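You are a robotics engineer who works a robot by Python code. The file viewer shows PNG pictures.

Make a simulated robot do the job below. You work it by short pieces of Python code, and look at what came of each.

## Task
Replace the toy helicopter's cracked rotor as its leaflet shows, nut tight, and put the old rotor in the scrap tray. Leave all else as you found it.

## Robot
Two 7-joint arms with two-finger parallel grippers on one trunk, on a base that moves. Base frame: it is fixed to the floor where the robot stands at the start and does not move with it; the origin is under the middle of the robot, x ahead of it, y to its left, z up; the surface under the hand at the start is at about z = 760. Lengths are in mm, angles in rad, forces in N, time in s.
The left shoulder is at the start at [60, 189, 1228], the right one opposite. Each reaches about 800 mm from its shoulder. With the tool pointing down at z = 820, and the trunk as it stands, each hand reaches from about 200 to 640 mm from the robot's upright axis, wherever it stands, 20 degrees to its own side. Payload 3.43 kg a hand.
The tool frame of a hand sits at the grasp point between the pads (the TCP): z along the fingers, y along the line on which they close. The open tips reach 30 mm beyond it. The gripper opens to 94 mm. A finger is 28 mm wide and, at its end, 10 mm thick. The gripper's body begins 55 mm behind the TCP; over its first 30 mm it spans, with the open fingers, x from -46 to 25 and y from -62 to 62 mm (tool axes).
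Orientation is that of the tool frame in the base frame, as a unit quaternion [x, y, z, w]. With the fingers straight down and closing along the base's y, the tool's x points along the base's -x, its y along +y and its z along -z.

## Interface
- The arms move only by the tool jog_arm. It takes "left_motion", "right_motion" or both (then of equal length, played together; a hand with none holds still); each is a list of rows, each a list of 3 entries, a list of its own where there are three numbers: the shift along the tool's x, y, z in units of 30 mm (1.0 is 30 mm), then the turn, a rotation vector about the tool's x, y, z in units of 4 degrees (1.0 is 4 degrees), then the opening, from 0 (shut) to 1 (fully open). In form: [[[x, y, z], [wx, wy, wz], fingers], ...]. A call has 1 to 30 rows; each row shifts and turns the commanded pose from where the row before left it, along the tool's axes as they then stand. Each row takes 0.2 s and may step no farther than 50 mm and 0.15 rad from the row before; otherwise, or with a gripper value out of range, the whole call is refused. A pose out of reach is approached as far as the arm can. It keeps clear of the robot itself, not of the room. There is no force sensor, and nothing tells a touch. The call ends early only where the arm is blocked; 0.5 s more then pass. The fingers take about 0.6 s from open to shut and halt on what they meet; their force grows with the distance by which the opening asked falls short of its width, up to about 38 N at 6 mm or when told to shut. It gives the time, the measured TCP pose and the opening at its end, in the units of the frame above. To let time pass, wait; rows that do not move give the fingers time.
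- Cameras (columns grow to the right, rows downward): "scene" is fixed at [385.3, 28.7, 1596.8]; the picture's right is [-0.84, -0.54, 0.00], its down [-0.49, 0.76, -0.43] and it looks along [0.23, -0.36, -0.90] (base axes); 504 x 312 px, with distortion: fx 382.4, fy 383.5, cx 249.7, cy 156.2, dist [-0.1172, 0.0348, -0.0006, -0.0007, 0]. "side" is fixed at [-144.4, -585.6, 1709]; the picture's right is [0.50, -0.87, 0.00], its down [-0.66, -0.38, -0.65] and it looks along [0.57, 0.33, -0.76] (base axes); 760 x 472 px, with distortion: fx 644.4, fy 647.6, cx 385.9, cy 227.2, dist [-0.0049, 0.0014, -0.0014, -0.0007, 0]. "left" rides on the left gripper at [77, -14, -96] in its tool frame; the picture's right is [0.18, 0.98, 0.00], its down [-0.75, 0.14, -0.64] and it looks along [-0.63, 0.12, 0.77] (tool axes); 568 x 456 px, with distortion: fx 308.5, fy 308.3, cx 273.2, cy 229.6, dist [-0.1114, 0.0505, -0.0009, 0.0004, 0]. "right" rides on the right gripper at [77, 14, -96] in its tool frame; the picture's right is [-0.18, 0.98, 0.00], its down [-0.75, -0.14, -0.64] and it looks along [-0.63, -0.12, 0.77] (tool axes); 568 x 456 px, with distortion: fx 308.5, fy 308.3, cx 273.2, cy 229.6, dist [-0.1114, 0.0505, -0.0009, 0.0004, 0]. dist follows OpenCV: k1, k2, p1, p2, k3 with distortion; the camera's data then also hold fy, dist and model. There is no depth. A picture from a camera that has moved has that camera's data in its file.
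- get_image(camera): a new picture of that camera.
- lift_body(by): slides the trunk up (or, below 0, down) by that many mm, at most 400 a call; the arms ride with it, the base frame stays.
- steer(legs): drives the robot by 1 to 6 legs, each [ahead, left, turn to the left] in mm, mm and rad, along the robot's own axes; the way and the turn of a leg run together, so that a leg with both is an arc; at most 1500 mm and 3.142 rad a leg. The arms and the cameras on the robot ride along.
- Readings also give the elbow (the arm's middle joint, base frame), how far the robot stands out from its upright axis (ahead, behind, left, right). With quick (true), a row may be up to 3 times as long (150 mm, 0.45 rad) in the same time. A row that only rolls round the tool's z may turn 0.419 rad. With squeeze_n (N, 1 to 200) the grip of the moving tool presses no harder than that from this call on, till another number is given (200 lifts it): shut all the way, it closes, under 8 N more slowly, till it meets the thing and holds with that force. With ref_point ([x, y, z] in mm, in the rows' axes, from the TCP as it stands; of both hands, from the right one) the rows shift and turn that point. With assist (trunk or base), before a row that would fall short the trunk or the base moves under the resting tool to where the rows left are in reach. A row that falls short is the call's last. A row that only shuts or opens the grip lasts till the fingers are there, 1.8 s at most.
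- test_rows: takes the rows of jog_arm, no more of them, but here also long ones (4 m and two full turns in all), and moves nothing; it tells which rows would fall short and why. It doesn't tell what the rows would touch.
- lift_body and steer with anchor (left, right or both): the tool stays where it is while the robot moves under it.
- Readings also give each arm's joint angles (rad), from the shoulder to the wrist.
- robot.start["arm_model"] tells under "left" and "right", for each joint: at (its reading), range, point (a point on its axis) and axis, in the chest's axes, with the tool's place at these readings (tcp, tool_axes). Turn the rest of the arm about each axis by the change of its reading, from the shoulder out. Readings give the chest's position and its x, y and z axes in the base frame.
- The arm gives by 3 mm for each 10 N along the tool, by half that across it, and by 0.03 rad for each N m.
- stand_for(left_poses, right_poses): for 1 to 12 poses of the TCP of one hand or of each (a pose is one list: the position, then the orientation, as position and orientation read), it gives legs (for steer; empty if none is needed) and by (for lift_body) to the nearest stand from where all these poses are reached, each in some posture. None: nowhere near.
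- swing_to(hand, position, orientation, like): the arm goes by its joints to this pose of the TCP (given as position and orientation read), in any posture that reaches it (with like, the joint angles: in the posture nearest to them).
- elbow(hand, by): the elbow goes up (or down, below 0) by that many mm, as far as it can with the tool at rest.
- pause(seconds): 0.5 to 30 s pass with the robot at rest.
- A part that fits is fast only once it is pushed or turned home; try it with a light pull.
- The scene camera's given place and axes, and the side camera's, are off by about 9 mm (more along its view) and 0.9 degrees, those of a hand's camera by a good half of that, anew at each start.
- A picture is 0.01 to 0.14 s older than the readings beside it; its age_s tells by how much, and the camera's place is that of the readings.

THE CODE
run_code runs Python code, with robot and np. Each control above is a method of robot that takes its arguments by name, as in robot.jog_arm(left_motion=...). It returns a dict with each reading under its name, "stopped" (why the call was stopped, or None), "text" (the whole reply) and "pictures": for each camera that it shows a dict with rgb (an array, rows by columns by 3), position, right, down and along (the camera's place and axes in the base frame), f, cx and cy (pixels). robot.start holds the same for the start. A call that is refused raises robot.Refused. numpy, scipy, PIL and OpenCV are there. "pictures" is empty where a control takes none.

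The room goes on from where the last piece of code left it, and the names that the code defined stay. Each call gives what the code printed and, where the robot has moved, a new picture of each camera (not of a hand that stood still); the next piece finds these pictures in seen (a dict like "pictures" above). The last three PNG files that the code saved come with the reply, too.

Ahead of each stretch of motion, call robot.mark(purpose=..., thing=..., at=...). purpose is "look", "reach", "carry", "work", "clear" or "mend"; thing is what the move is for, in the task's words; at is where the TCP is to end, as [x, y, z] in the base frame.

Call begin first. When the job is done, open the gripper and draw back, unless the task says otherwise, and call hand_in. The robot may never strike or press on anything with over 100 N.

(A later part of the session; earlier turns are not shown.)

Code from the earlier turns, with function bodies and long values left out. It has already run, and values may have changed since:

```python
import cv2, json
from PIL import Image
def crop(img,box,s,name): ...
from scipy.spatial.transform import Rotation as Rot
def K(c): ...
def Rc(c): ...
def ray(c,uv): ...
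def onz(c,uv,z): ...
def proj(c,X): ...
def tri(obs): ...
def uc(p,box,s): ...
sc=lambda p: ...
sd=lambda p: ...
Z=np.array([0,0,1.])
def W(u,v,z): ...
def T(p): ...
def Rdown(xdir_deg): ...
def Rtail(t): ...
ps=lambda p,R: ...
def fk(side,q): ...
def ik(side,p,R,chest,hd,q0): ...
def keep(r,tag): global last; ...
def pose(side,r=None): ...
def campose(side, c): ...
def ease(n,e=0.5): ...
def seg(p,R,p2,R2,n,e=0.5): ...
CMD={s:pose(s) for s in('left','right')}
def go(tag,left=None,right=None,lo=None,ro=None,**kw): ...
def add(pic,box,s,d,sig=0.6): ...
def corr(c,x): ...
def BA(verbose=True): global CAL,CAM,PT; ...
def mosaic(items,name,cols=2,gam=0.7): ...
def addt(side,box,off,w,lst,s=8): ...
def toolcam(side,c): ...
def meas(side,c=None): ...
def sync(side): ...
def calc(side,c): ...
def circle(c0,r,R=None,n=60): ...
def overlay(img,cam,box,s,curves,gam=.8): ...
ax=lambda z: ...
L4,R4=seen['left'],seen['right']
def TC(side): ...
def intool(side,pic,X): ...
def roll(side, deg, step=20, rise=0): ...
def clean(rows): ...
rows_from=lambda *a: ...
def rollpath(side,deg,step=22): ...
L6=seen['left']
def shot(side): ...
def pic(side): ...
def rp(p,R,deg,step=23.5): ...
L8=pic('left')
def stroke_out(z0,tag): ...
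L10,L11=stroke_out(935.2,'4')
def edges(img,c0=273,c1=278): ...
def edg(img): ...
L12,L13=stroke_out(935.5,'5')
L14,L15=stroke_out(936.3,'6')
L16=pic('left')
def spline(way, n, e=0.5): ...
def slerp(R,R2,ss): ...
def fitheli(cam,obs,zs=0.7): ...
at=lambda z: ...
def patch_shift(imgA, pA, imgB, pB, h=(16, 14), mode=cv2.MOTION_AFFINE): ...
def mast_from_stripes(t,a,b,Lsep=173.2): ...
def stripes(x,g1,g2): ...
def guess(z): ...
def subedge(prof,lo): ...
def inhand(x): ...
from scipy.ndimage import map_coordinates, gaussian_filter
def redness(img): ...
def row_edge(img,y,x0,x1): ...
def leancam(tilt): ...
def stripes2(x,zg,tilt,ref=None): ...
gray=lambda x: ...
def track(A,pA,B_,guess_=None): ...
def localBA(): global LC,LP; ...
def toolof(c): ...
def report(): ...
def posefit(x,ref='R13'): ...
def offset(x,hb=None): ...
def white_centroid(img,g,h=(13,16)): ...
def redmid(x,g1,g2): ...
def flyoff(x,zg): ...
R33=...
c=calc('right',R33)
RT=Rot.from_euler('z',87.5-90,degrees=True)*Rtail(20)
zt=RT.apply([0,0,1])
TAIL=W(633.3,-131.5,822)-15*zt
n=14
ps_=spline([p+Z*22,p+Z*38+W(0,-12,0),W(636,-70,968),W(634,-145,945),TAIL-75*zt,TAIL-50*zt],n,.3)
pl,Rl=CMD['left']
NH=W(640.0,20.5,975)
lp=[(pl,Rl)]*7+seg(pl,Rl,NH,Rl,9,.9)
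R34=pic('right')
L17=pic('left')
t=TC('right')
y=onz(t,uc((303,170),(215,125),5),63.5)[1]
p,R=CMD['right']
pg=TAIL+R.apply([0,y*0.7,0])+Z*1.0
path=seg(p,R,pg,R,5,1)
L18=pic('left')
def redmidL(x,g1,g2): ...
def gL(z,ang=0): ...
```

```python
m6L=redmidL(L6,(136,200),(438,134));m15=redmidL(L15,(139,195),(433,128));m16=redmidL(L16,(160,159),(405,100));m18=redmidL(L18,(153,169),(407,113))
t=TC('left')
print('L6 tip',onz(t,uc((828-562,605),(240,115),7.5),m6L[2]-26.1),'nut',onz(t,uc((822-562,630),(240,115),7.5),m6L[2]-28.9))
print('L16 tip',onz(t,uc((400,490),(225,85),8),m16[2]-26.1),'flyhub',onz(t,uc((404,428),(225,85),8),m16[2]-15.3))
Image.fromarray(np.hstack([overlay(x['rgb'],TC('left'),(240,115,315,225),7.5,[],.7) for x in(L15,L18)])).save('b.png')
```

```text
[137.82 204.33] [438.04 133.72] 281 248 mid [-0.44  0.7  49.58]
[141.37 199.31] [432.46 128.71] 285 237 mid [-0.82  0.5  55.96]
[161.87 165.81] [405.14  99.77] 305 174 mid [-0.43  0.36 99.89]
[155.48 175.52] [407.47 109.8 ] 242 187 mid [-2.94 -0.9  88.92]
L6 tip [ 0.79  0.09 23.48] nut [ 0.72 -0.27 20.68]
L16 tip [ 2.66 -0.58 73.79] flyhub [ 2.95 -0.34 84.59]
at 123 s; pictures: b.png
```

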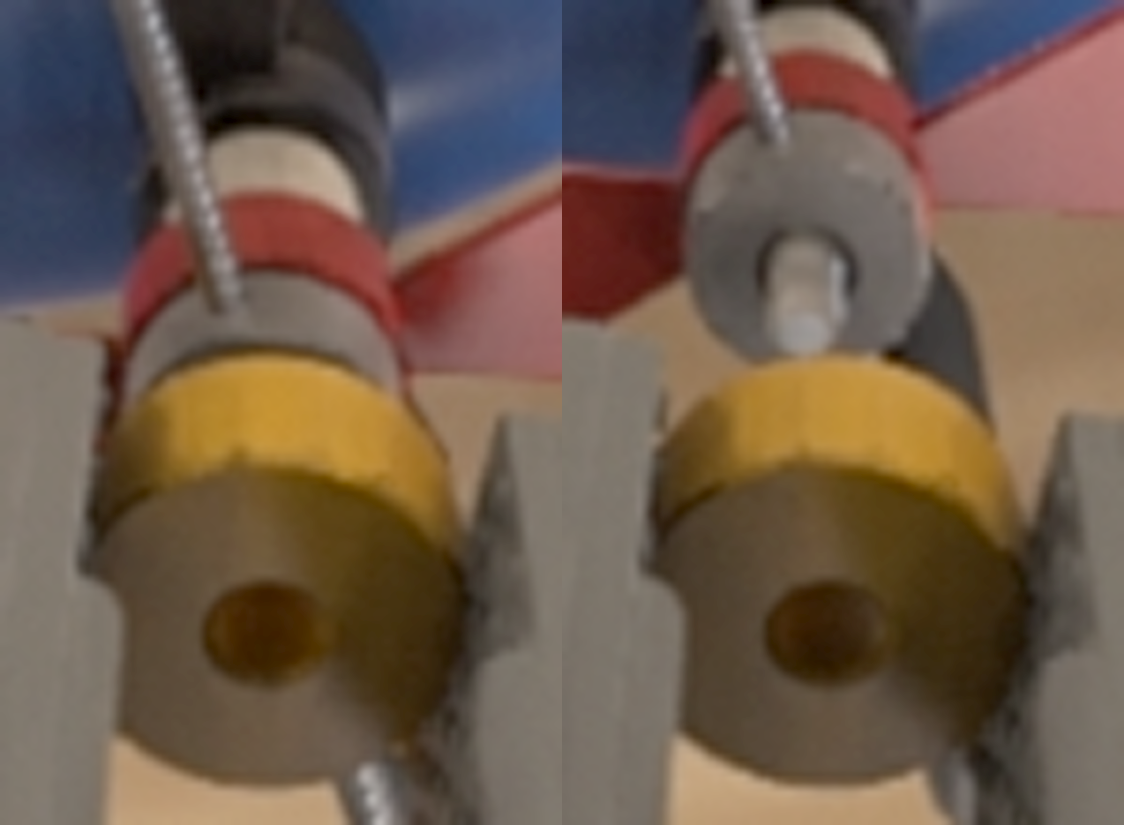

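```python
DBG=[]
def white_centroid(img,g,h=(17,20)):
    x0,y0=int(g[0]-h[0]),int(g[1]-h[1]);a=img[y0:y0+2*h[1]+1,x0:x0+2*h[0]+1].astype(np.float32)
    b=cv2.resize(a,None,fx=6,fy=6,interpolation=cv2.INTER_CUBIC)
    G=b[...,1];rd=(b[...,0]-b[...,1])/(b.sum(2)+30)
    hi=np.percentile(rd,90);bg=np.percentile(rd,30)
    red=(rd>min(bg,.12)+.45*(hi-min(bg,.12))).astype(np.uint8);red=cv2.morphologyEx(red,cv2.MORPH_OPEN,np.ones((9,9),np.uint8))
    n_,lab,st,_=cv2.connectedComponentsWithStats(red);big=np.argsort(-st[1:,4])[:2]+1
    yy,xx=np.nonzero(np.isin(lab,big));hull=cv2.convexHull(np.stack([xx,yy],1).astype(np.int32))
    H=np.zeros_like(red);cv2.fillConvexPoly(H,hull,1)
    m=cv2.morphologyEx((H&(1-red)).astype(np.uint8),cv2.MORPH_OPEN,np.ones((13,13),np.uint8))
    n_,lab,st,ce=cv2.connectedComponentsWithStats(m);k=st[1:,4].argmax()+1
    v=np.clip(b,0,255).astype(np.uint8).copy();cv2.drawContours(v,cv2.findContours((lab==k).astype(np.uint8),cv2.RETR_EXTERNAL,cv2.CHAIN_APPROX_NONE)[0],-1,(0,255,0),1);DBG.append(v)
    return np.array([x0+(ce[k][0]+.5)/6-.5,y0+(ce[k][1]+.5)/6-.5]),st[k,4]/36
m6L=redmidL(L6,(136,200),(438,134));m15=redmidL(L15,(139,195),(433,128));m16=redmidL(L16,(160,159),(405,100));m18=redmidL(L18,(153,169),(407,113))
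Image.fromarray(np.vstack([np.hstack(DBG[0::2]),np.hstack(DBG[1::2])])).save('a.png')
print('L6 tip',onz(t,uc((828-562,605),(240,115),7.5),m6L[2]-26.1),'nut',onz(t,uc((822-562,630),(240,115),7.5),m6L[2]-28.9))
print('L16 tip',onz(t,uc((400,490),(225,85),8),m16[2]-26.1),'flyhub',onz(t,uc((404,428),(225,85),8),m16[2]-15.3))
print('L18 tip',onz(t,uc((803-562,333),(240,115),7.5),m18[2]-26.1),'flyhub',onz(t,uc((808-562,270),(240,115),7.5),m18[2]-15.3))
print('nut in hand',onz(t,uc((264,632),(240,115),7.5),21.3))
```

```text
[135.08 199.51] [437.92 133.78] 240 305 mid [ 1.09  0.03 49.82]
[138.64 193.76] [432.34 128.78] 235 291 mid [ 0.89 -0.15 56.44]
[159.85 158.33] [405.04  99.19] 182 229 mid [  2.    -0.25 101.66]
[153.01 170.47] [407.35 109.07] 192 245 mid [-0.98 -1.78 89.32]
L6 tip [ 0.63  0.12 23.72] nut [ 0.56 -0.24 20.92]
L16 tip [ 1.85 -0.43 75.56] flyhub [ 2.2  -0.2  86.36]
L18 tip [-0.92 -1.57 63.22] flyhub [-0.76 -1.29 74.02]
nut in hand [ 0.19  0.08 21.3 ]
at 123 s; pictures: a.png
```

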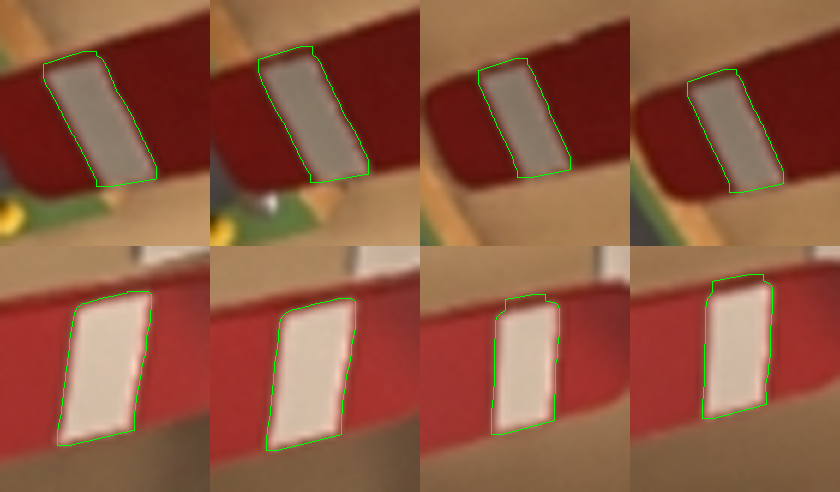

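```python
REF=np.array([0.75,-0.12,60.1])
def nutoff(x,zg):
    g=gL(zg);m=redmidL(x,g[0]+[-1,-1],g[1]);print('mast-nut (tool), gap',m-REF);return m-REF
robot.mark(purpose='carry',thing="nut, onto the mast",at=W(639.5,20.5,938).tolist())
p,R=CMD['left'];p2=p+R.apply([-1.6,-1.6,0])*0.6
r=go('nutalign',left=[(p+(p2-p)*.6-Z*5,R),(p2-Z*13,R),(p2-Z*21,R),(p2-Z*25,R),(p2-Z*26.3,R)])
L19=pic('left');d=nutoff(L19,63)
```

```text
nutalign t 124.2 stopped None
  left [638.97  22.71 948.4 ] w 24.3 q [-0.166, 0.639, 0.557, 1.504, 0.003, 0.438, 2.812]
  right [ 633.64 -137.79  834.7 ] w 6.5 q [-0.209, 0.833, 0.969, 0.962, 0.878, 0.438, -2.131]
   err left [-0.64  0.91 -0.3 ] [-1.99  0.14 -0.11] mrad
[144.27 188.97] [428.83 124.16] 224 282 mid [ 0.55  0.88 63.27]
mast-nut (tool), gap [-0.2   1.    3.17]
at 124 s; pictures: scene, left, side
```

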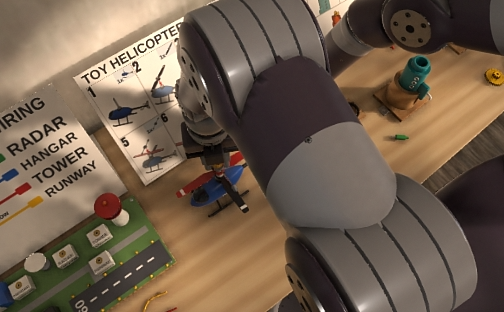

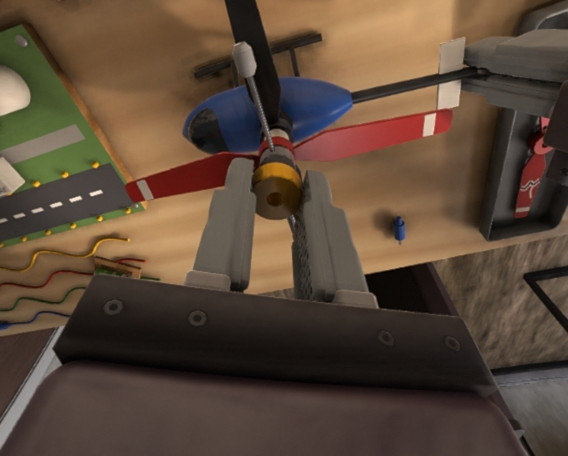

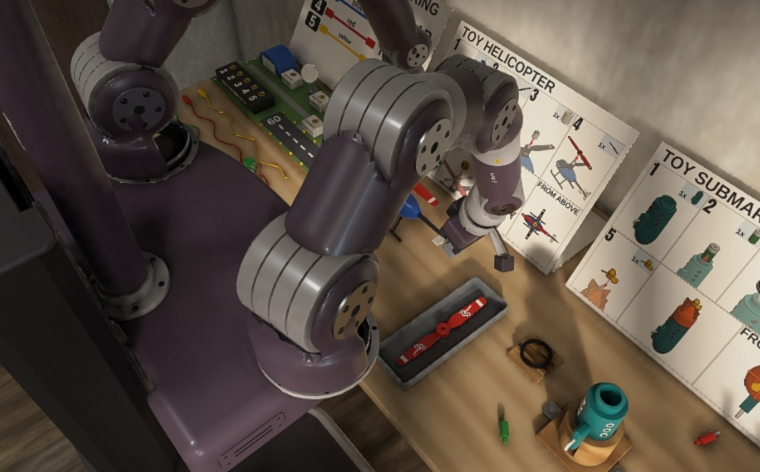

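```python
p,R=CMD['left'];p2=p+R.apply([-0.15,0.75,0])-Z*1.2
r=go('nutalign2',left=seg(p,R,p2,R,2,0))
L20=pic('left');d=nutoff(L20,62)
```

```text
nutalign2 t 124.8 stopped None
  left [638.43  21.56 949.7 ] w 24.3 q [-0.168, 0.637, 0.56, 1.508, 0.003, 0.435, 2.815]
  right [ 633.64 -137.79  834.7 ] w 6.5 q [-0.209, 0.833, 0.969, 0.962, 0.878, 0.438, -2.131]
   err left [-0.69  0.35  2.2 ] [-1.99  0.14 -0.11] mrad
[141.71 188.8 ] [427.66 123.68] 226 280 mid [ 0.94 -0.41 62.43]
mast-nut (tool), gap [ 0.19 -0.29  2.33]
at 125 s; pictures: scene, side
```

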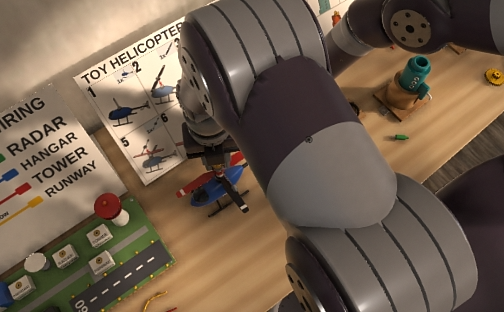

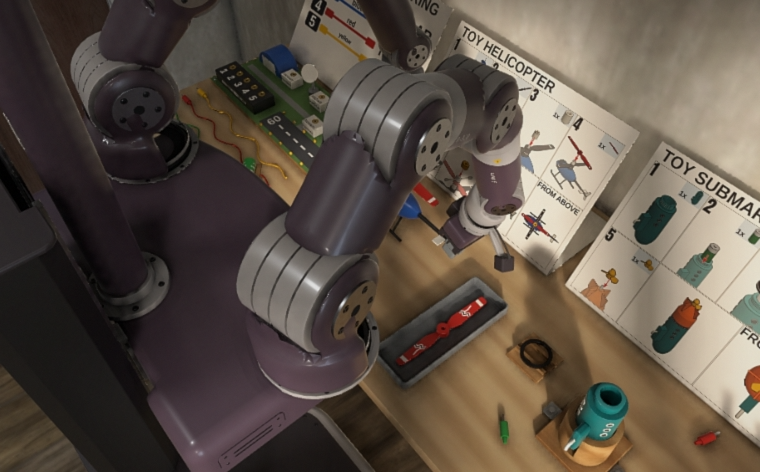

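```python
p,R=CMD['left']
r=go('nuttry',left=[(p-Z*d,R) for d in(1.2,2.4,3.6,4.8,5.5)])
L21=pic('left');d=nutoff(L21,57)
```

```text
nuttry t 126.1 stopped None
  left [639.43  22.03 943.6 ] w 24.3 q [-0.169, 0.658, 0.557, 1.491, 0.003, 0.436, 2.815]
  right [ 633.64 -137.79  834.8 ] w 6.5 q [-0.209, 0.834, 0.967, 0.962, 0.878, 0.438, -2.128]
   err left [0.31 0.82 1.6 ] [-1.99  0.14 -0.11] mrad
[139.12 194.31] [429.85 130.02] 231 283 mid [-0.42 -0.4  57.7 ]
mast-nut (tool), gap [-1.17 -0.28 -2.4 ]
at 126 s; pictures: scene, left, side
```

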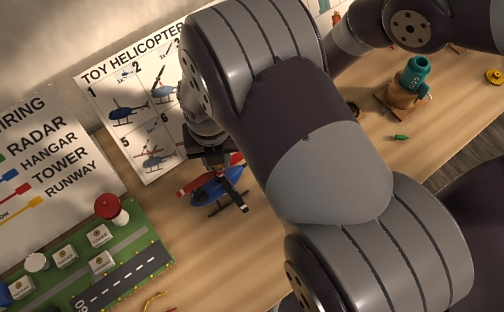

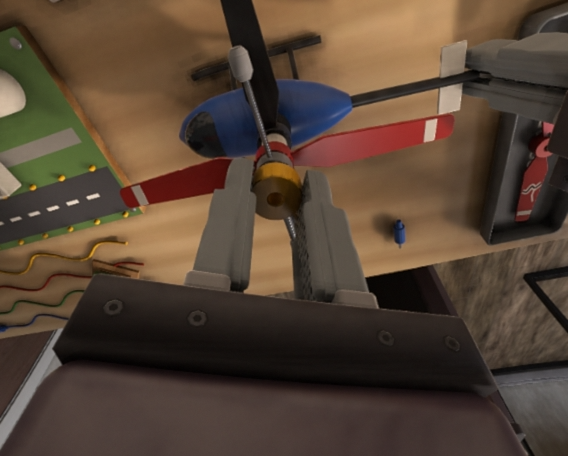

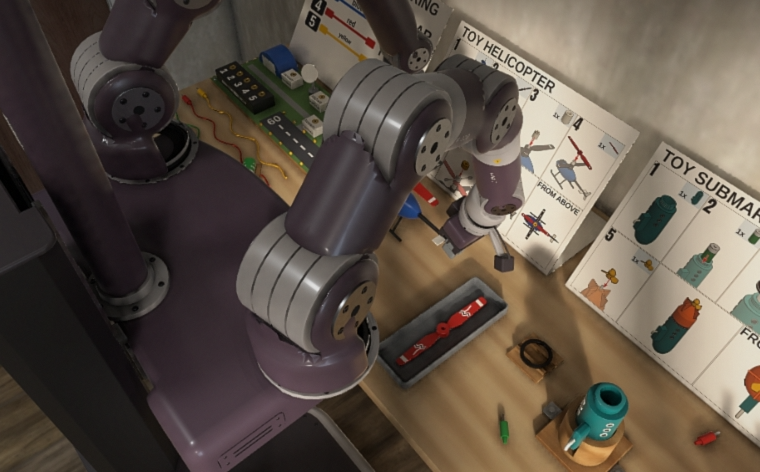

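```python
Image.fromarray(np.hstack([overlay(x['rgb'],TC('left'),(245,120,310,225),6,[],.7) for x in(L15,L20,L21)])).save('b.png')
Image.fromarray(np.hstack(DBG[-6:])).save('a.png')
for nm,x in dict(L15=L15,L20=L20,L21=L21).items(): print(nm,edg(x['rgb']),T(toolcam('left',x)[0]))
```

```text
L15 [140.56 150.53 162.05 202.33] [636.68  20.63 941.38]
L20 [148.27 152.59 162.05 197.55] [638.29  21.54 948.26]
L21 [141.03 150.56 162.   197.78] [639.12  21.03 943.17]
at 126 s; pictures: b.png, a.png
```

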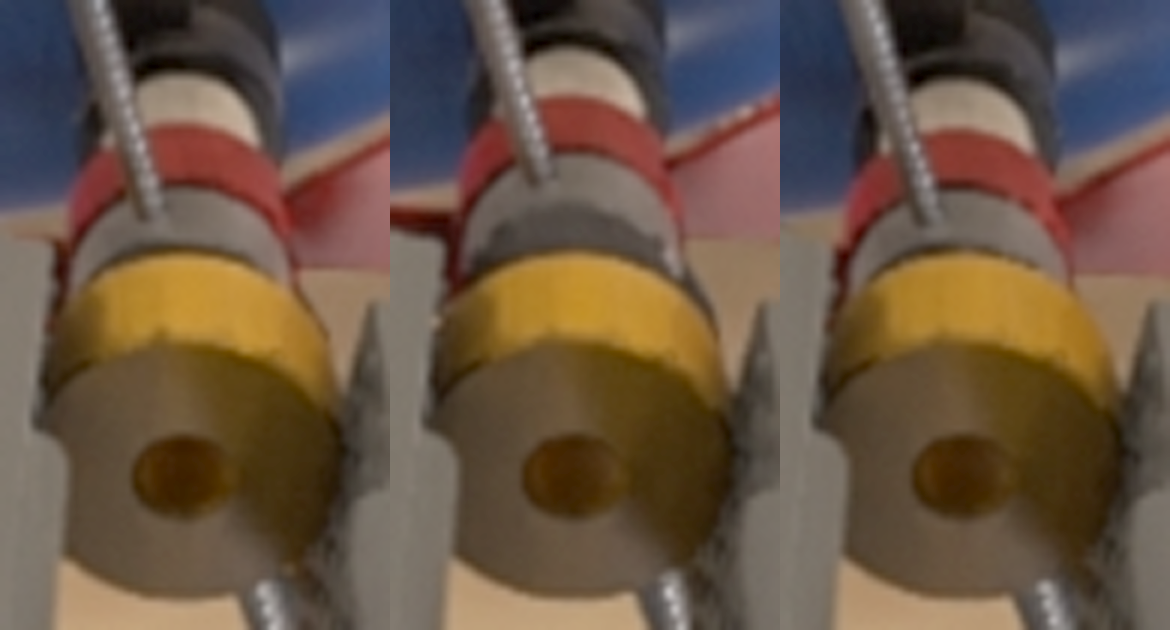

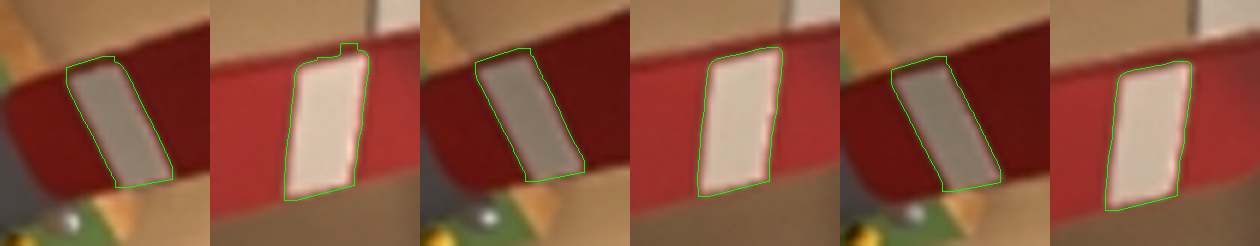

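```python
p,R=CMD['left'];p2=p+R.apply([-0.7,-0.1,0])
r=go('nutdown',left=[(p2-Z*d,R) for d in(1.2,2.6,4,5.3,6.3)])
L22=pic('left');d=nutoff(L22,53);print(edg(L22['rgb']),T(toolcam('left',L22)[0]))
Image.fromarray(np.hstack([overlay(x['rgb'],TC('left'),(245,120,310,225),6,[],.7) for x in(L13,L21,L22)])).save('b.png')
```

```text
nutdown t 127.4 stopped None
  left [638.25  22.34 937.8 ] w 24.3 q [-0.168, 0.667, 0.564, 1.489, 0.005, 0.419, 2.812]
  right [ 633.58 -137.92  834.8 ] w 6.5 q [-0.209, 0.833, 0.969, 0.962, 0.88, 0.435, -2.129]
   err left [-0.3   0.72  2.1 ] [-2.    0.14 -0.93] mrad
[135.87 197.31] [436.18 131.8 ] 242 301 mid [ 1.28 -0.16 51.82]
mast-nut (tool), gap [ 0.53 -0.04 -8.28]
[142.76 151.93 162.13 202.36] [639.06  22.07 935.88]
at 127 s; pictures: scene, left, side, b.png
```

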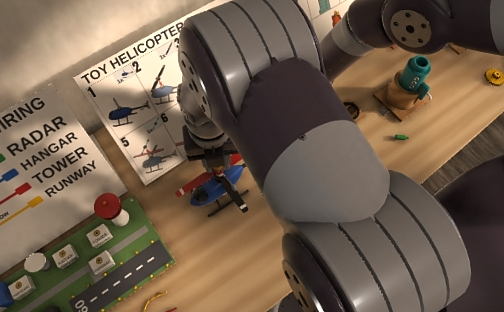

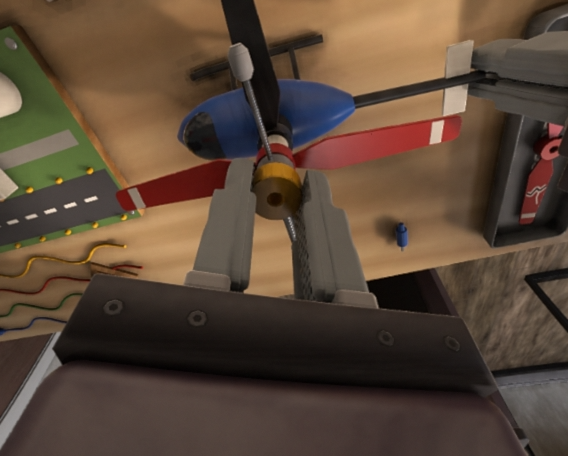

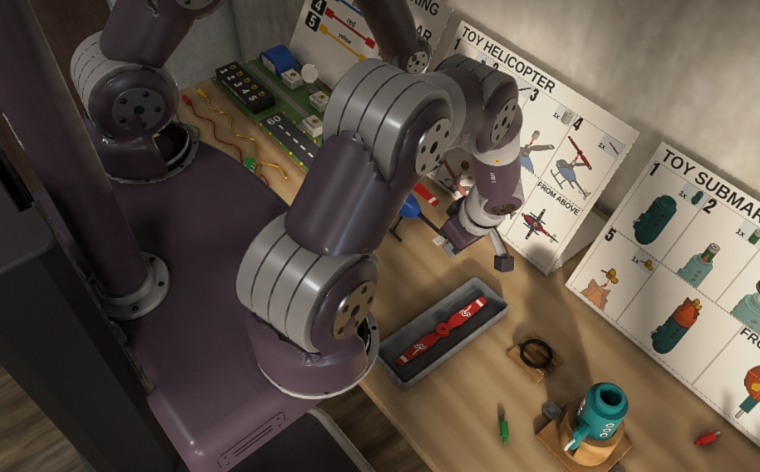

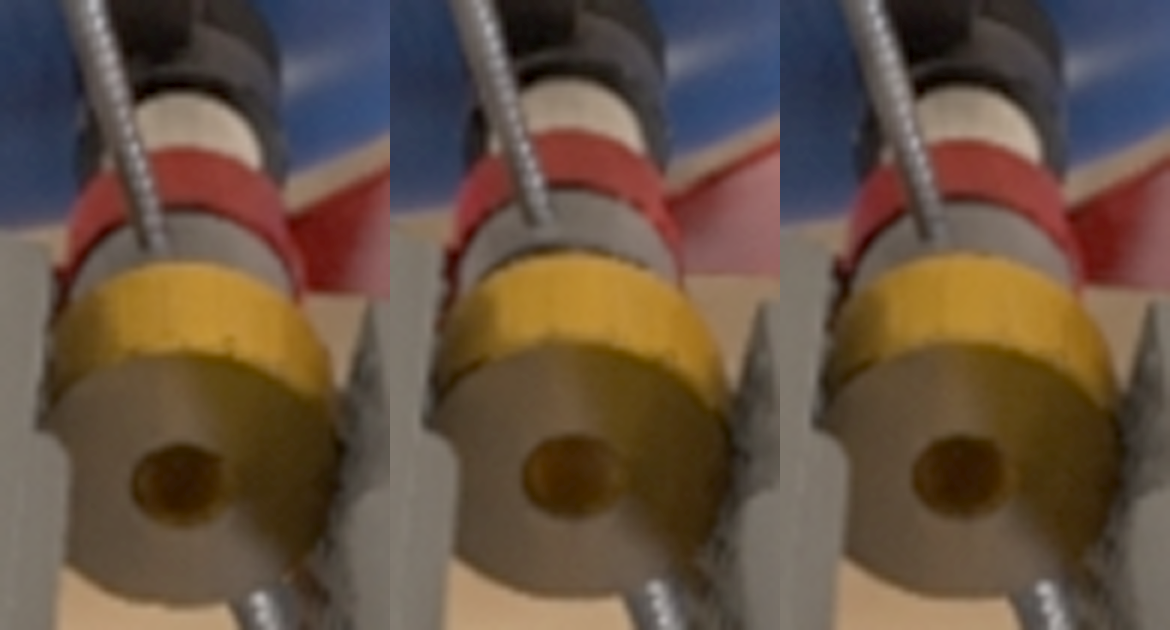

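```python
robot.mark(purpose='work',thing="screw the nut on and tighten it",at=W(638.5,21.5,934).tolist())
p,R=CMD['left'];p1=p-Z*1.7
r=go('screw1',left=[(p-Z*0.9,R),(p1,R)]+rp(p1,R,-322,20))
L23=pic('left');e=edg(L23['rgb']);print(e,e[2]-e[0],e[3]-e[2],T(toolcam('left',L23)[0]))
Image.fromarray(np.hstack([overlay(x['rgb'],TC('left'),(245,120,310,225),6,[],.7) for x in(L12,L23,L4)])).save('b.png')
```

```text
screw1 t 131.8 stopped None
  left [638.73  21.03 936.7 ] w 24.3 q [-0.171, 0.661, 0.581, 1.477, -0.002, 0.419, -2.798]
  right [ 633.39 -136.82  835.8 ] w 6.5 q [-0.209, 0.836, 0.967, 0.96, 0.878, 0.438, -2.129]
   err left [ 0.18 -0.6   2.7 ] [ 0.52 -1.93  0.28] mrad
[143.34 152.93 162.11 201.71] 18.773292789722262 39.59773648526283 [639.06  20.74 936.81]
at 132 s; pictures: scene, left, side, b.png
```

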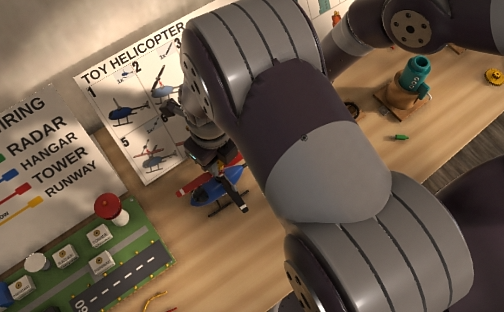

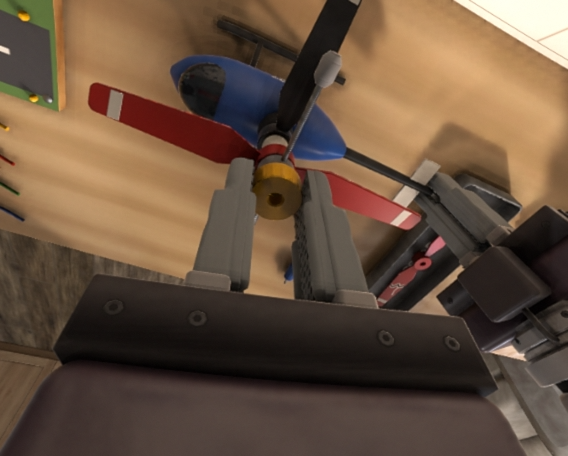

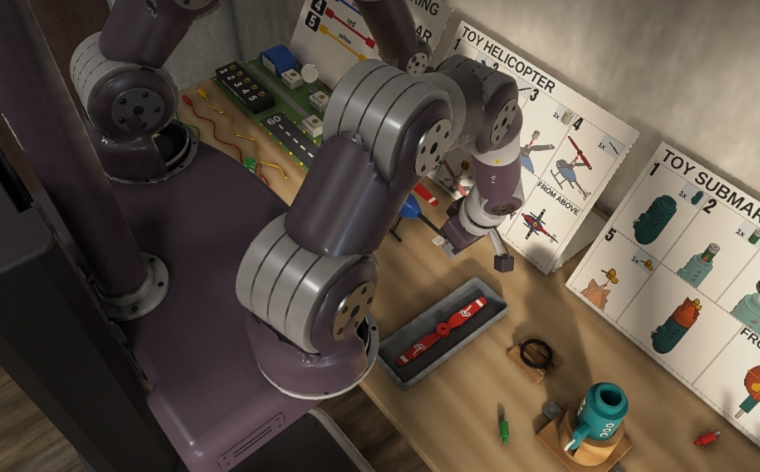

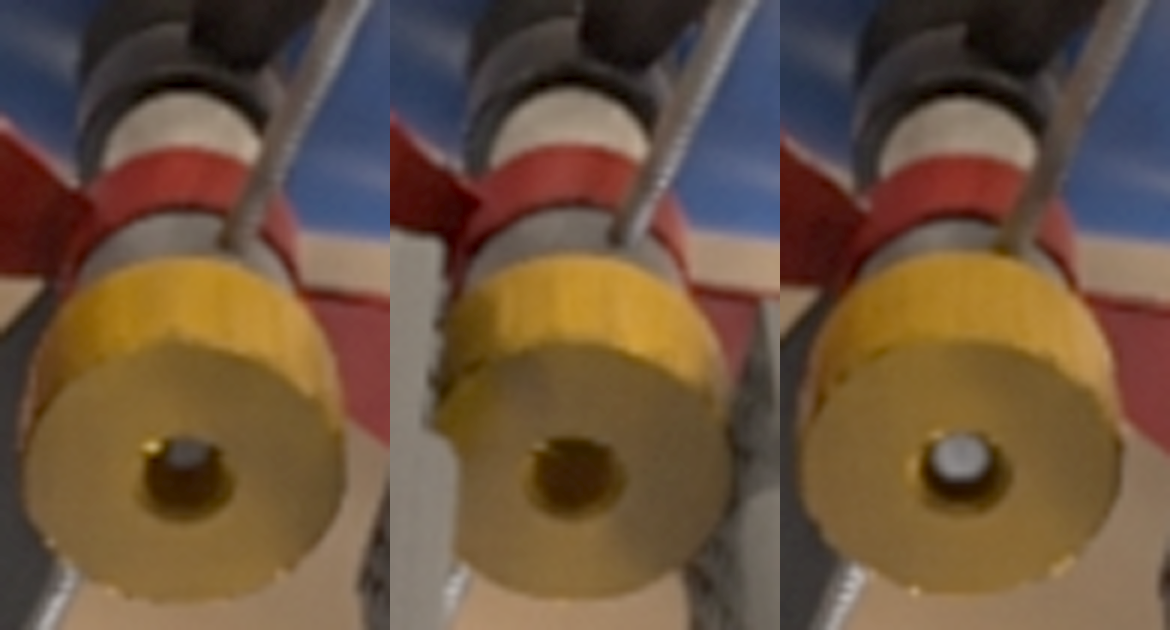

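```python
def stroke_in(z0,tag,deg=322,press=1.3,step=22):
    p,R=CMD['left'];p=np.r_[p[:2],z0]
    back=332-XD[0]
    path=[(p,R),(p,R)]+rp(p,R,back)
    go('wind'+tag,left=path,lo=[0,.38]+[.38]*(len(path)-2))
    a=pic('left');e=edg(a['rgb']);print('open',e,e[2]-e[0],e[3]-e[2])
    p,R=CMD['left'];p1=p-Z*press
    go('screw'+tag,left=[(p,R),(p1,R)]+rp(p1,R,-deg,step),lo=0);XD[0]=332-deg
    b=pic('left');e=edg(b['rgb']);print('shut',e,e[2]-e[0],e[3]-e[2],T(toolcam('left',b)[0]))
    return a,b
XD=[10]
L24,L25=stroke_in(935.0,'2')
Image.fromarray(np.hstack([overlay(x['rgb'],TC('left'),(245,120,310,225),4.5,[],.7) for x in(L24,L25,L10,L4)])).save('b.png')
```

```text
wind2 t 136.0 stopped None
  left [639.87  19.95 936.5 ] w 35.0 q [-0.171, 0.658, 0.592, 1.468, 0.003, 0.421, 2.82]
  right [ 633.74 -136.9   835.8 ] w 6.5 q [-0.209, 0.833, 0.969, 0.962, 0.88, 0.438, -2.131]
   err left [ 1.32 -1.67  1.5 ] [-1.99  0.14  4.35] mrad
open [145.37 154.96 164.82 196.15] 19.442113567264016 31.329061819544307
screw2 t 140.5 stopped None
  left [640.06  22.04 934.1 ] w 24.0 q [-0.168, 0.656, 0.602, 1.459, 0.002, 0.422, -2.812]
  right [ 633.54 -136.34  835.9 ] w 6.5 q [-0.211, 0.836, 0.965, 0.962, 0.876, 0.438, -2.126]
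   err left [1.51 0.42 0.4 ] [-1.93 -0.52 -5.7 ] mrad
shut [146.19 155.98 165.03 199.78] 18.841520514902925 34.75146936481033 [637.85  22.28 935.77]
at 140 s; pictures: scene, side, b.png
```

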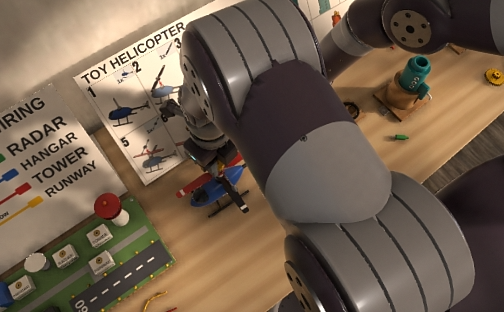

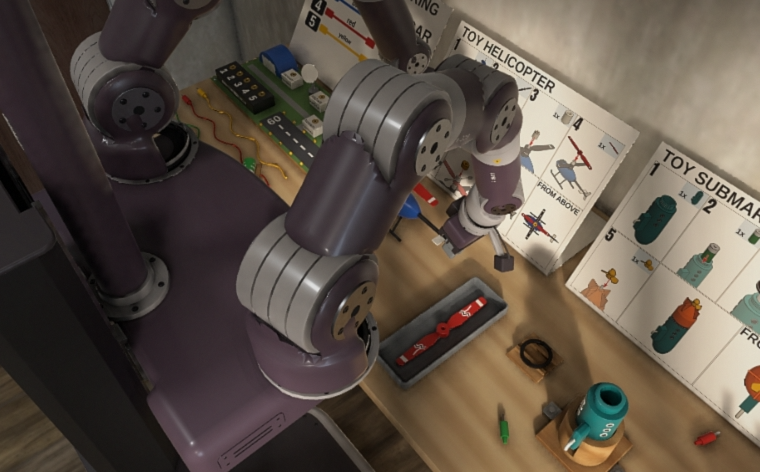

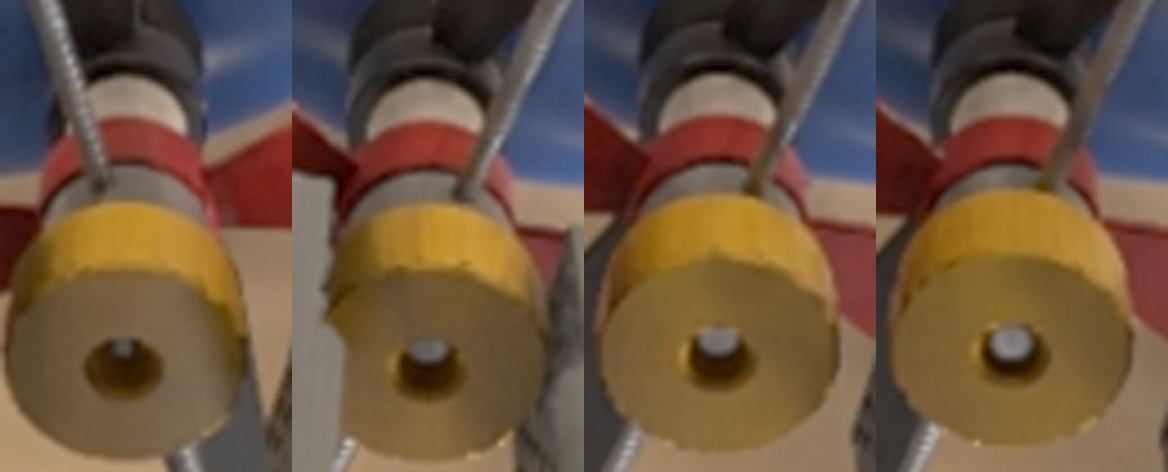

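```python
CMD['left']=(CMD['left'][0]+W(-0.4,0.2,0),CMD['left'][1])
L26,L27=stroke_in(934.6,'3')
Image.fromarray(np.hstack([overlay(x['rgb'],TC('left'),(245,120,310,225),4.5,[],.7) for x in(L26,L27,L8,L4)])).save('b.png')
```

```text
wind3 t 144.9 stopped None
  left [640.45  21.86 934.3 ] w 36.2 q [-0.168, 0.651, 0.611, 1.452, 0.007, 0.424, 2.815]
  right [ 633.61 -136.84  835.8 ] w 6.5 q [-0.209, 0.833, 0.967, 0.962, 0.878, 0.438, -2.129]
   err left [ 2.3   0.04 -0.3 ] [-3.85  2.27  6.18] mrad
open [146.14 156.04 164.7  199.62] 18.55607238674591 34.92724967248677
screw3 t 149.3 stopped None
  left [640.7   21.74 933.8 ] w 24.3 q [-0.168, 0.651, 0.614, 1.449, 0.002, 0.426, -2.808]
  right [ 633.58 -136.75  836.  ] w 6.5 q [-0.211, 0.833, 0.965, 0.963, 0.874, 0.438, -2.126]
   err left [ 2.55 -0.08  0.5 ] [-1.93 -0.52 -3.71] mrad
shut [147.94 157.37 166.05 201.72] 18.110533805641836 35.6719606884522 [639.31  21.23 933.48]
at 149 s; pictures: scene, side, b.png
```

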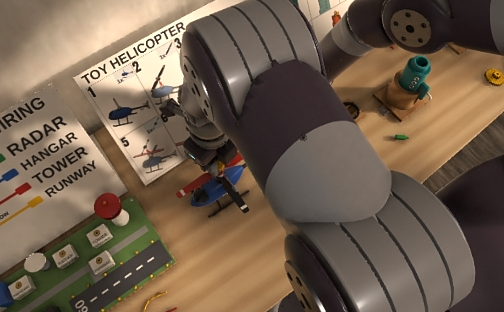

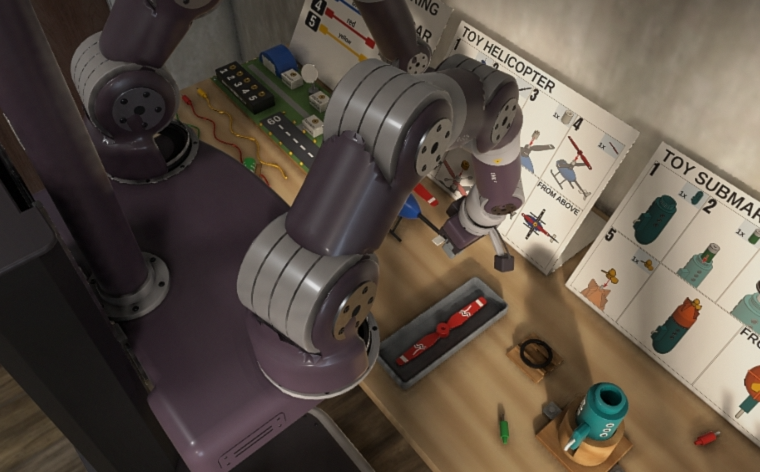

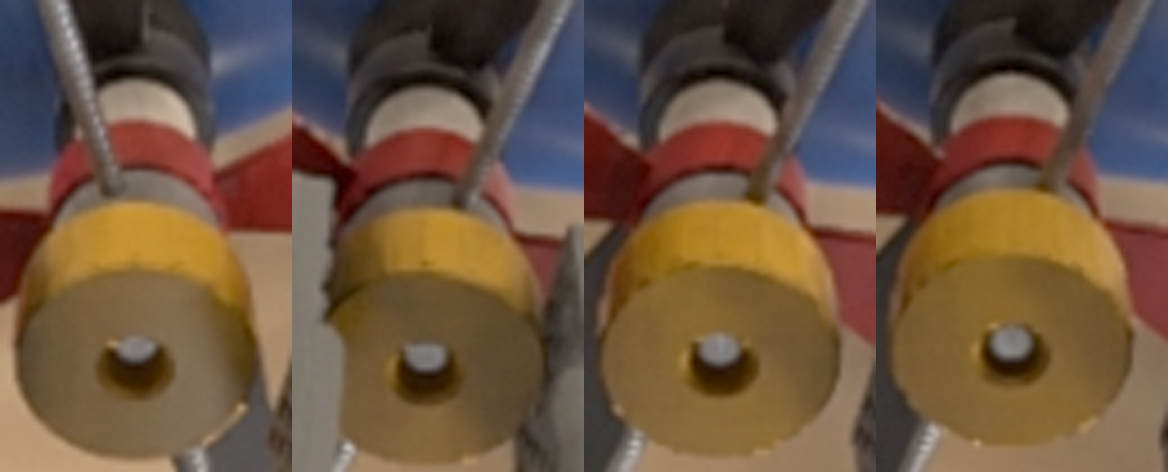

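```python
CMD['left']=(CMD['left'][0]+W(-0.4,0.0,0),CMD['left'][1])
L28,L29=stroke_in(934.4,'4')
Image.fromarray(np.hstack([overlay(x['rgb'],TC('left'),(245,120,310,225),4.5,[],.7) for x in(L28,L29,L8,L4)])).save('b.png')
Image.fromarray(np.hstack([L23['rgb'],L29['rgb']])).save('a.png')
```

```text
wind4 t 153.5 stopped None
  left [639.69  21.59 935.8 ] w 36.1 q [-0.168, 0.648, 0.618, 1.449, 0.009, 0.421, 2.815]
  right [ 633.61 -136.84  835.8 ] w 6.5 q [-0.209, 0.833, 0.967, 0.962, 0.876, 0.438, -2.129]
   err left [ 1.95 -0.23  1.4 ] [-4.41 -5.71  3.54] mrad
open [148.15 157.38 165.9  201.62] 17.75349733695853 35.718910123587165
screw4 t 158.2 stopped None
  left [640.23  22.74 934.3 ] w 23.9 q [-0.169, 0.649, 0.618, 1.447, -0.003, 0.422, -2.796]
  right [ 633.71 -136.81  835.8 ] w 6.5 q [-0.209, 0.833, 0.969, 0.962, 0.878, 0.438, -2.131]
   err left [2.48 0.92 1.2 ] [ 0.52 -1.93 -1.72] mrad
shut [147.9  157.36 165.17 201.85] 17.267586733313976 36.68422232303814 [639.24  22.3  934.4 ]
at 158 s; pictures: scene, side, b.png, a.png
```

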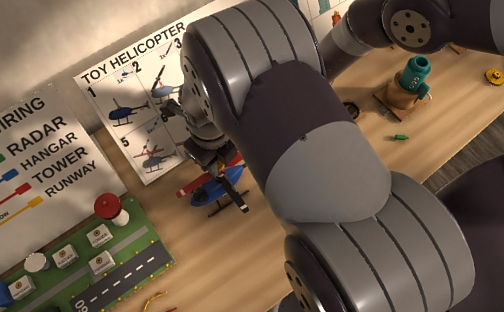

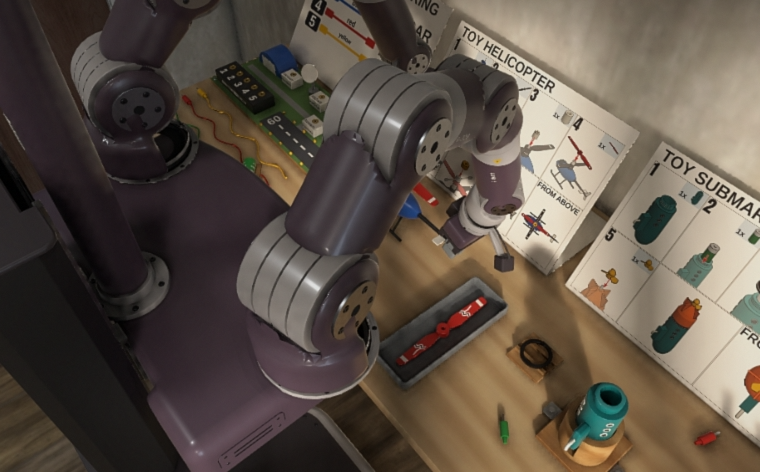

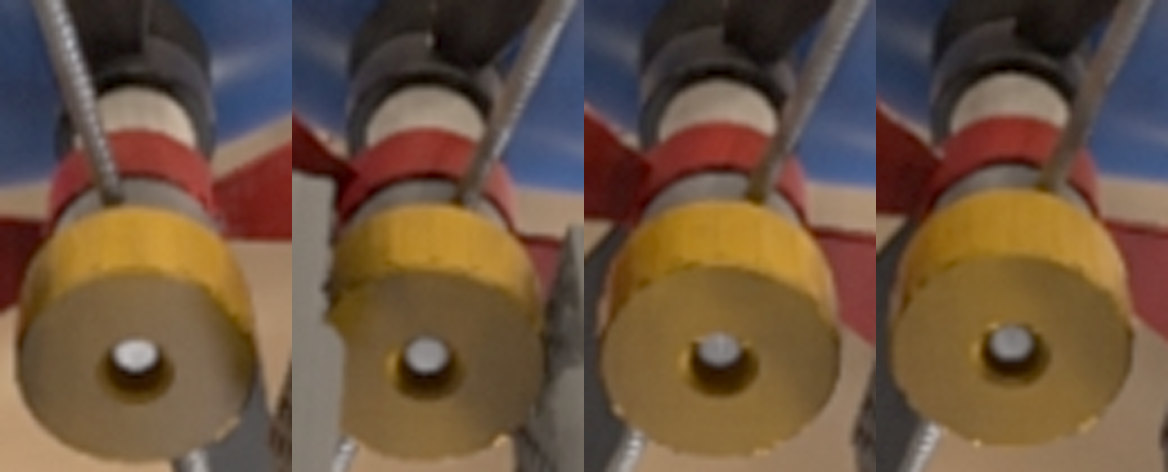

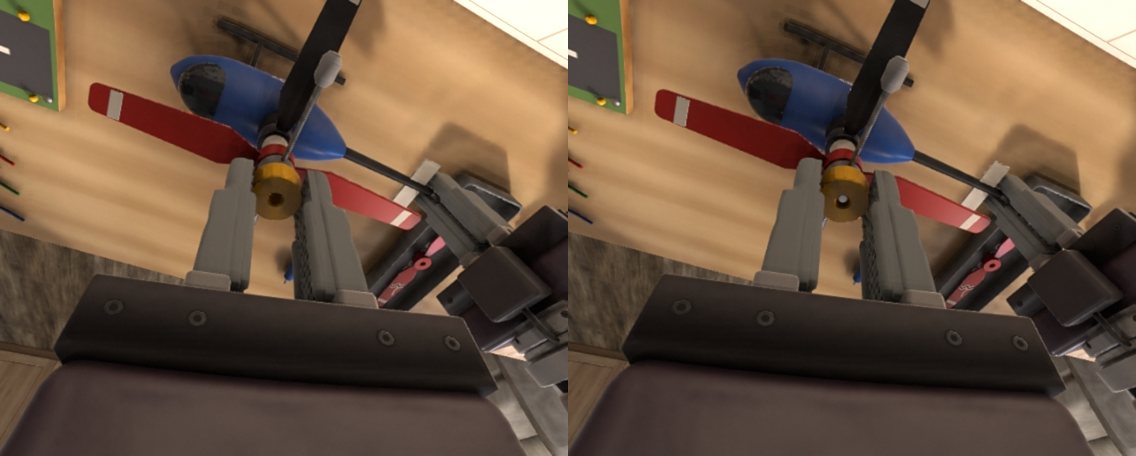

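```python
CMD['left']=(CMD['left'][0]+W(-0.2,0.0,0),CMD['left'][1])
RREF=pic('right')
def twist():
    x=pic('right');o=[]
    for q,h in(((75,275),(30,30)),((552,138),(14,12)),((335,238),(8,28)),((225,45),(25,20))):
        z,cc=patch_shift(RREF['rgb'],np.array(q,float),x['rgb'],np.array(q,float),h,cv2.MOTION_TRANSLATION);o.append(z-q)
    print('right view shift: leaflet, plug, skid, tray',np.array(o).ravel());return x
L30,L31=stroke_in(934.0,'5',deg=140,press=1.0,step=18)
twist();
```

```text
wind5 t 162.4 stopped None
  left [638.28  22.25 935.3 ] w 36.0 q [-0.168, 0.646, 0.618, 1.447, 0.005, 0.429, 2.815]
  right [ 633.71 -136.81  835.8 ] w 6.5 q [-0.209, 0.833, 0.969, 0.962, 0.878, 0.438, -2.131]
   err left [0.74 0.42 1.3 ] [-3.71  4.27  3.54] mrad
open [144.81 154.89 161.21 198.16] 16.399916278774526 36.95727976244922
screw5 t 165.3 stopped None
  left [639.87  21.97 934.9 ] w 24.5 q [-0.168, 0.648, 0.616, 1.449, 0.0, 0.419, 0.384]
  right [ 633.46 -137.01  835.9 ] w 6.5 q [-0.211, 0.833, 0.967, 0.963, 0.874, 0.438, -2.128]
   err left [2.33 0.15 1.9 ] [-4.66 -5.5   9.55] mrad
shut [144.21 154.02 161.18 198.22] 16.96905722595301 37.04001172619556 [640.62  21.69 934.75]
right view shift: leaflet, plug, skid, tray [-0.13  0.17 -0.9   0.57 -0.    0.01 -0.18  0.52]
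at 165 s; pictures: scene, left, side
```

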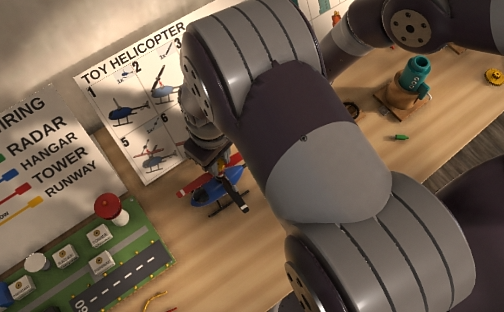

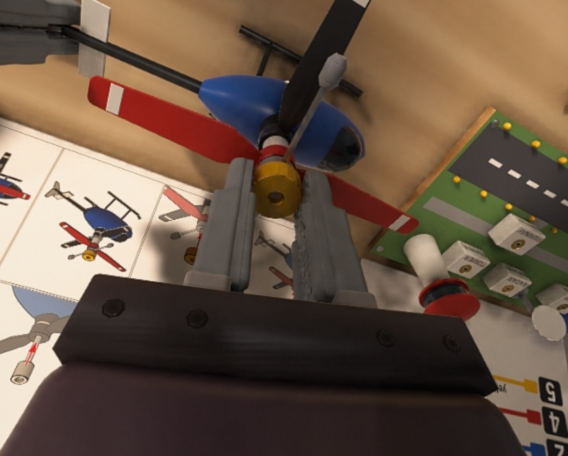

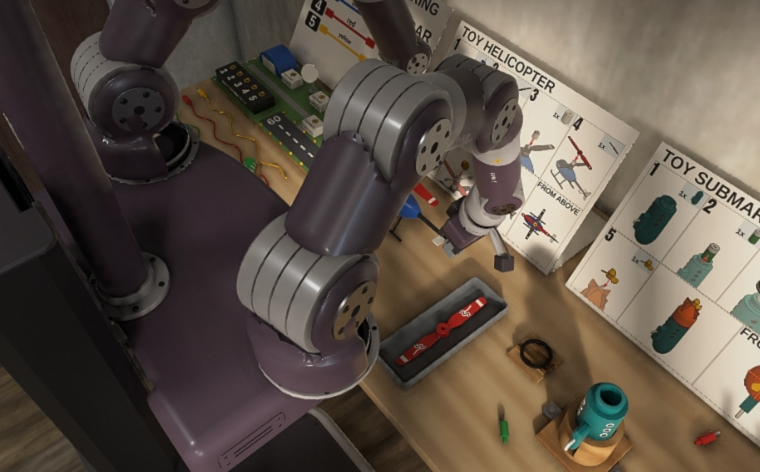

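```python
def more(deg,tag):
    p,R=CMD['left'];n=int(np.ceil(deg/9))
    go('tight'+tag,left=[(p,R*Rot.from_rotvec([0,0,np.radians(deg)*s])) for s in ease(n,.4)]);XD[0]-=deg
    b=pic('left');e=edg(b['rgb']);print('xdir',XD[0],e,e[2]-e[0],e[3]-e[2]);twist();return b
L32=more(25,'a')
Image.fromarray(np.hstack([overlay(x['rgb'],TC('left'),(245,140,310,225),9,[],.7) for x in(L31,L32)])).save('b.png')
```

```text
tighta t 166.4 stopped None
  left [639.81  21.85 934.4 ] w 24.1 q [-0.166, 0.653, 0.614, 1.443, 0.01, 0.424, -0.061]
  right [ 632.98 -136.86  835.8 ] w 6.5 q [-0.209, 0.833, 0.972, 0.958, 0.883, 0.44, -2.135]
   err left [2.27 0.02 1.4 ] [-3.87 -2.24 12.77] mrad
xdir 167 [141.37 153.25 162.79 199.75] 21.41308871092673 36.966211188185326
right view shift: leaflet, plug, skid, tray [-0.48  0.15 -0.73 -0.2  -0.12 -0.18 -1.95  0.46]
at 166 s; pictures: scene, left, side, b.png
```

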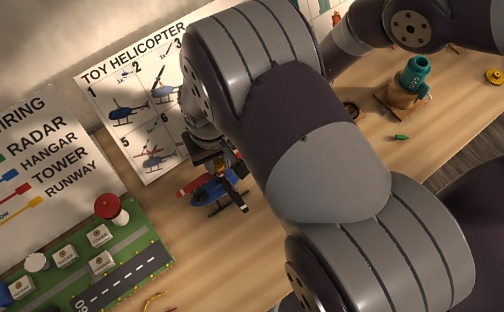

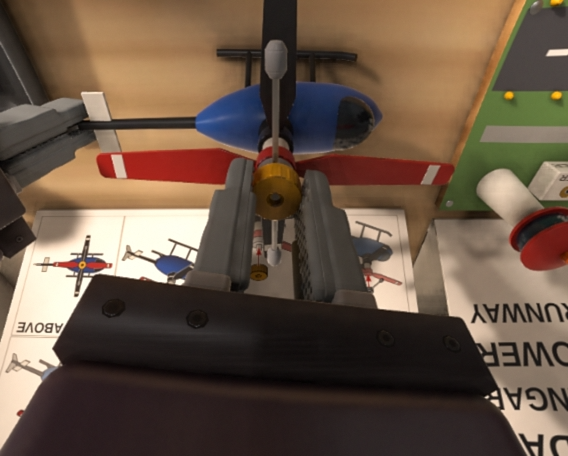

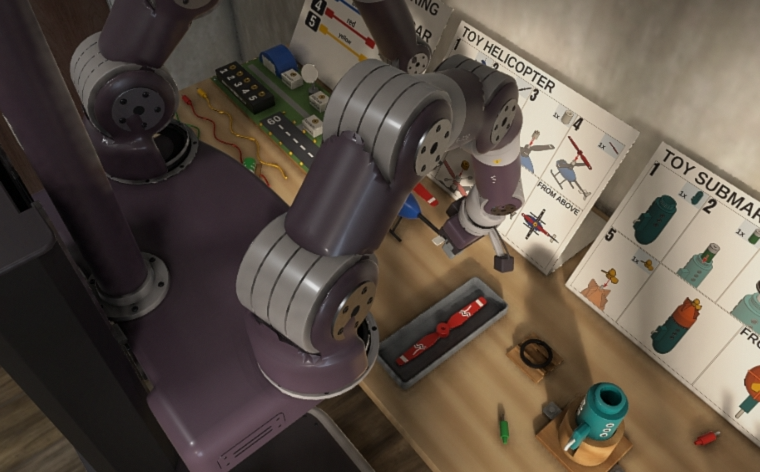

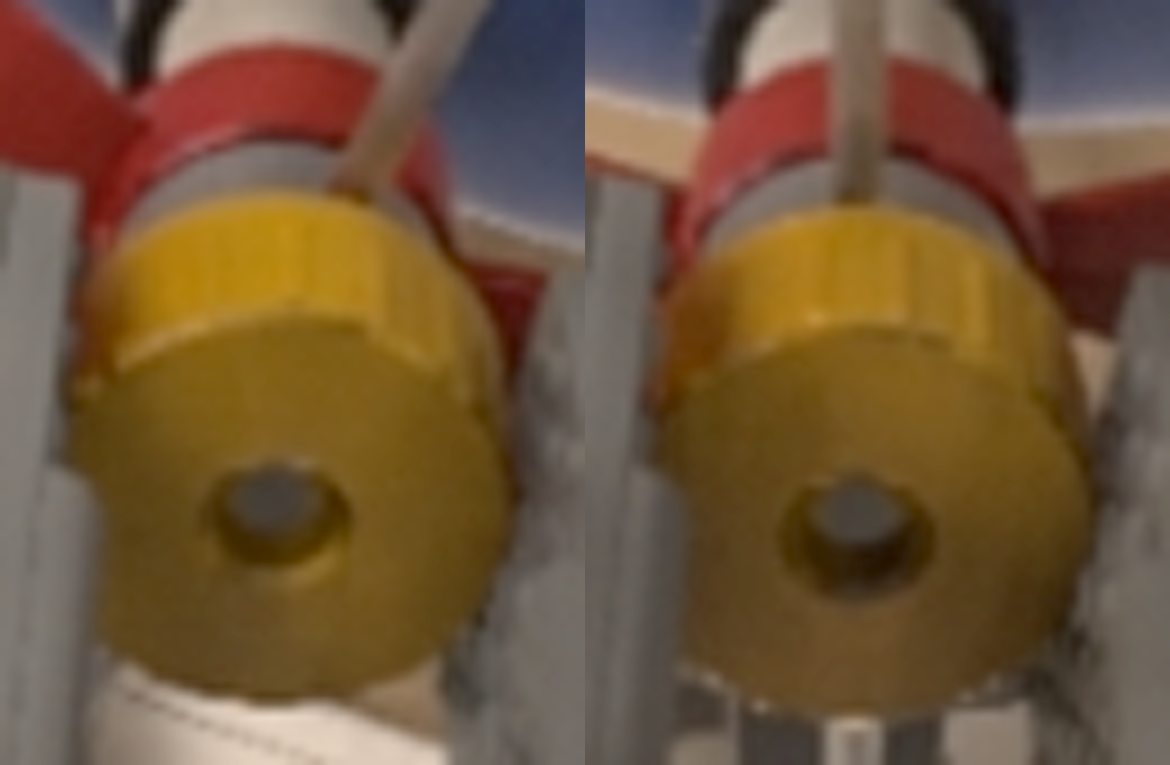

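```python
L33=more(9,'b')
Image.fromarray(np.hstack([overlay(x['rgb'],TC('left'),(245,140,310,225),9,[],.7) for x in(L32,L33)])).save('b.png')
def unwrap(x):
    t=TC('left');e=edg(x['rgb']);x0=onz(t,(275.2,e[2]),34.0);cx_=x0[0]-12.6
    a=np.radians(np.arange(-75,75.1,.25));zz=np.linspace(23,32,40)
    Pn=np.array([[cx_+12.6*np.cos(b),12.6*np.sin(b),z] for z in zz for b in a]);uv=proj(t,Pn)
    g=map_coordinates(x['rgb'][...,:2].astype(float).mean(2),[uv[:,1],uv[:,0]],order=3).reshape(len(zz),-1)
    pr=g.mean(0);hp=pr-gaussian_filter(pr,25)
    return np.tile(np.clip(128+hp*22,0,255).astype(np.uint8),(70,1))
im=np.vstack([np.vstack([unwrap(x),np.zeros((4,601),np.uint8)]) for x in(L30,L31,L32,L33)])
Image.fromarray(cv2.resize(im,None,fx=2,fy=2)).save('a.png')
```

```text
tightb t 166.9 stopped None
  left [639.86  21.12 933.5 ] w 24.5 q [-0.168, 0.651, 0.616, 1.445, 0.007, 0.424, -0.218]
  right [ 633.2  -136.89  835.8 ] w 6.5 q [-0.208, 0.831, 0.972, 0.958, 0.885, 0.44, -2.136]
   err left [ 2.32 -0.7   0.5 ] [-2.    0.03  7.31] mrad
xdir 158 [147.29 157.46 165.09 201.84] 17.799936189464404 36.75064069217919
right view shift: leaflet, plug, skid, tray [-0.13 -0.04 -0.21 -0.2  -0.12 -0.21 -1.14  0.41]
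at 167 s; pictures: scene, left, side, b.png, a.png
```

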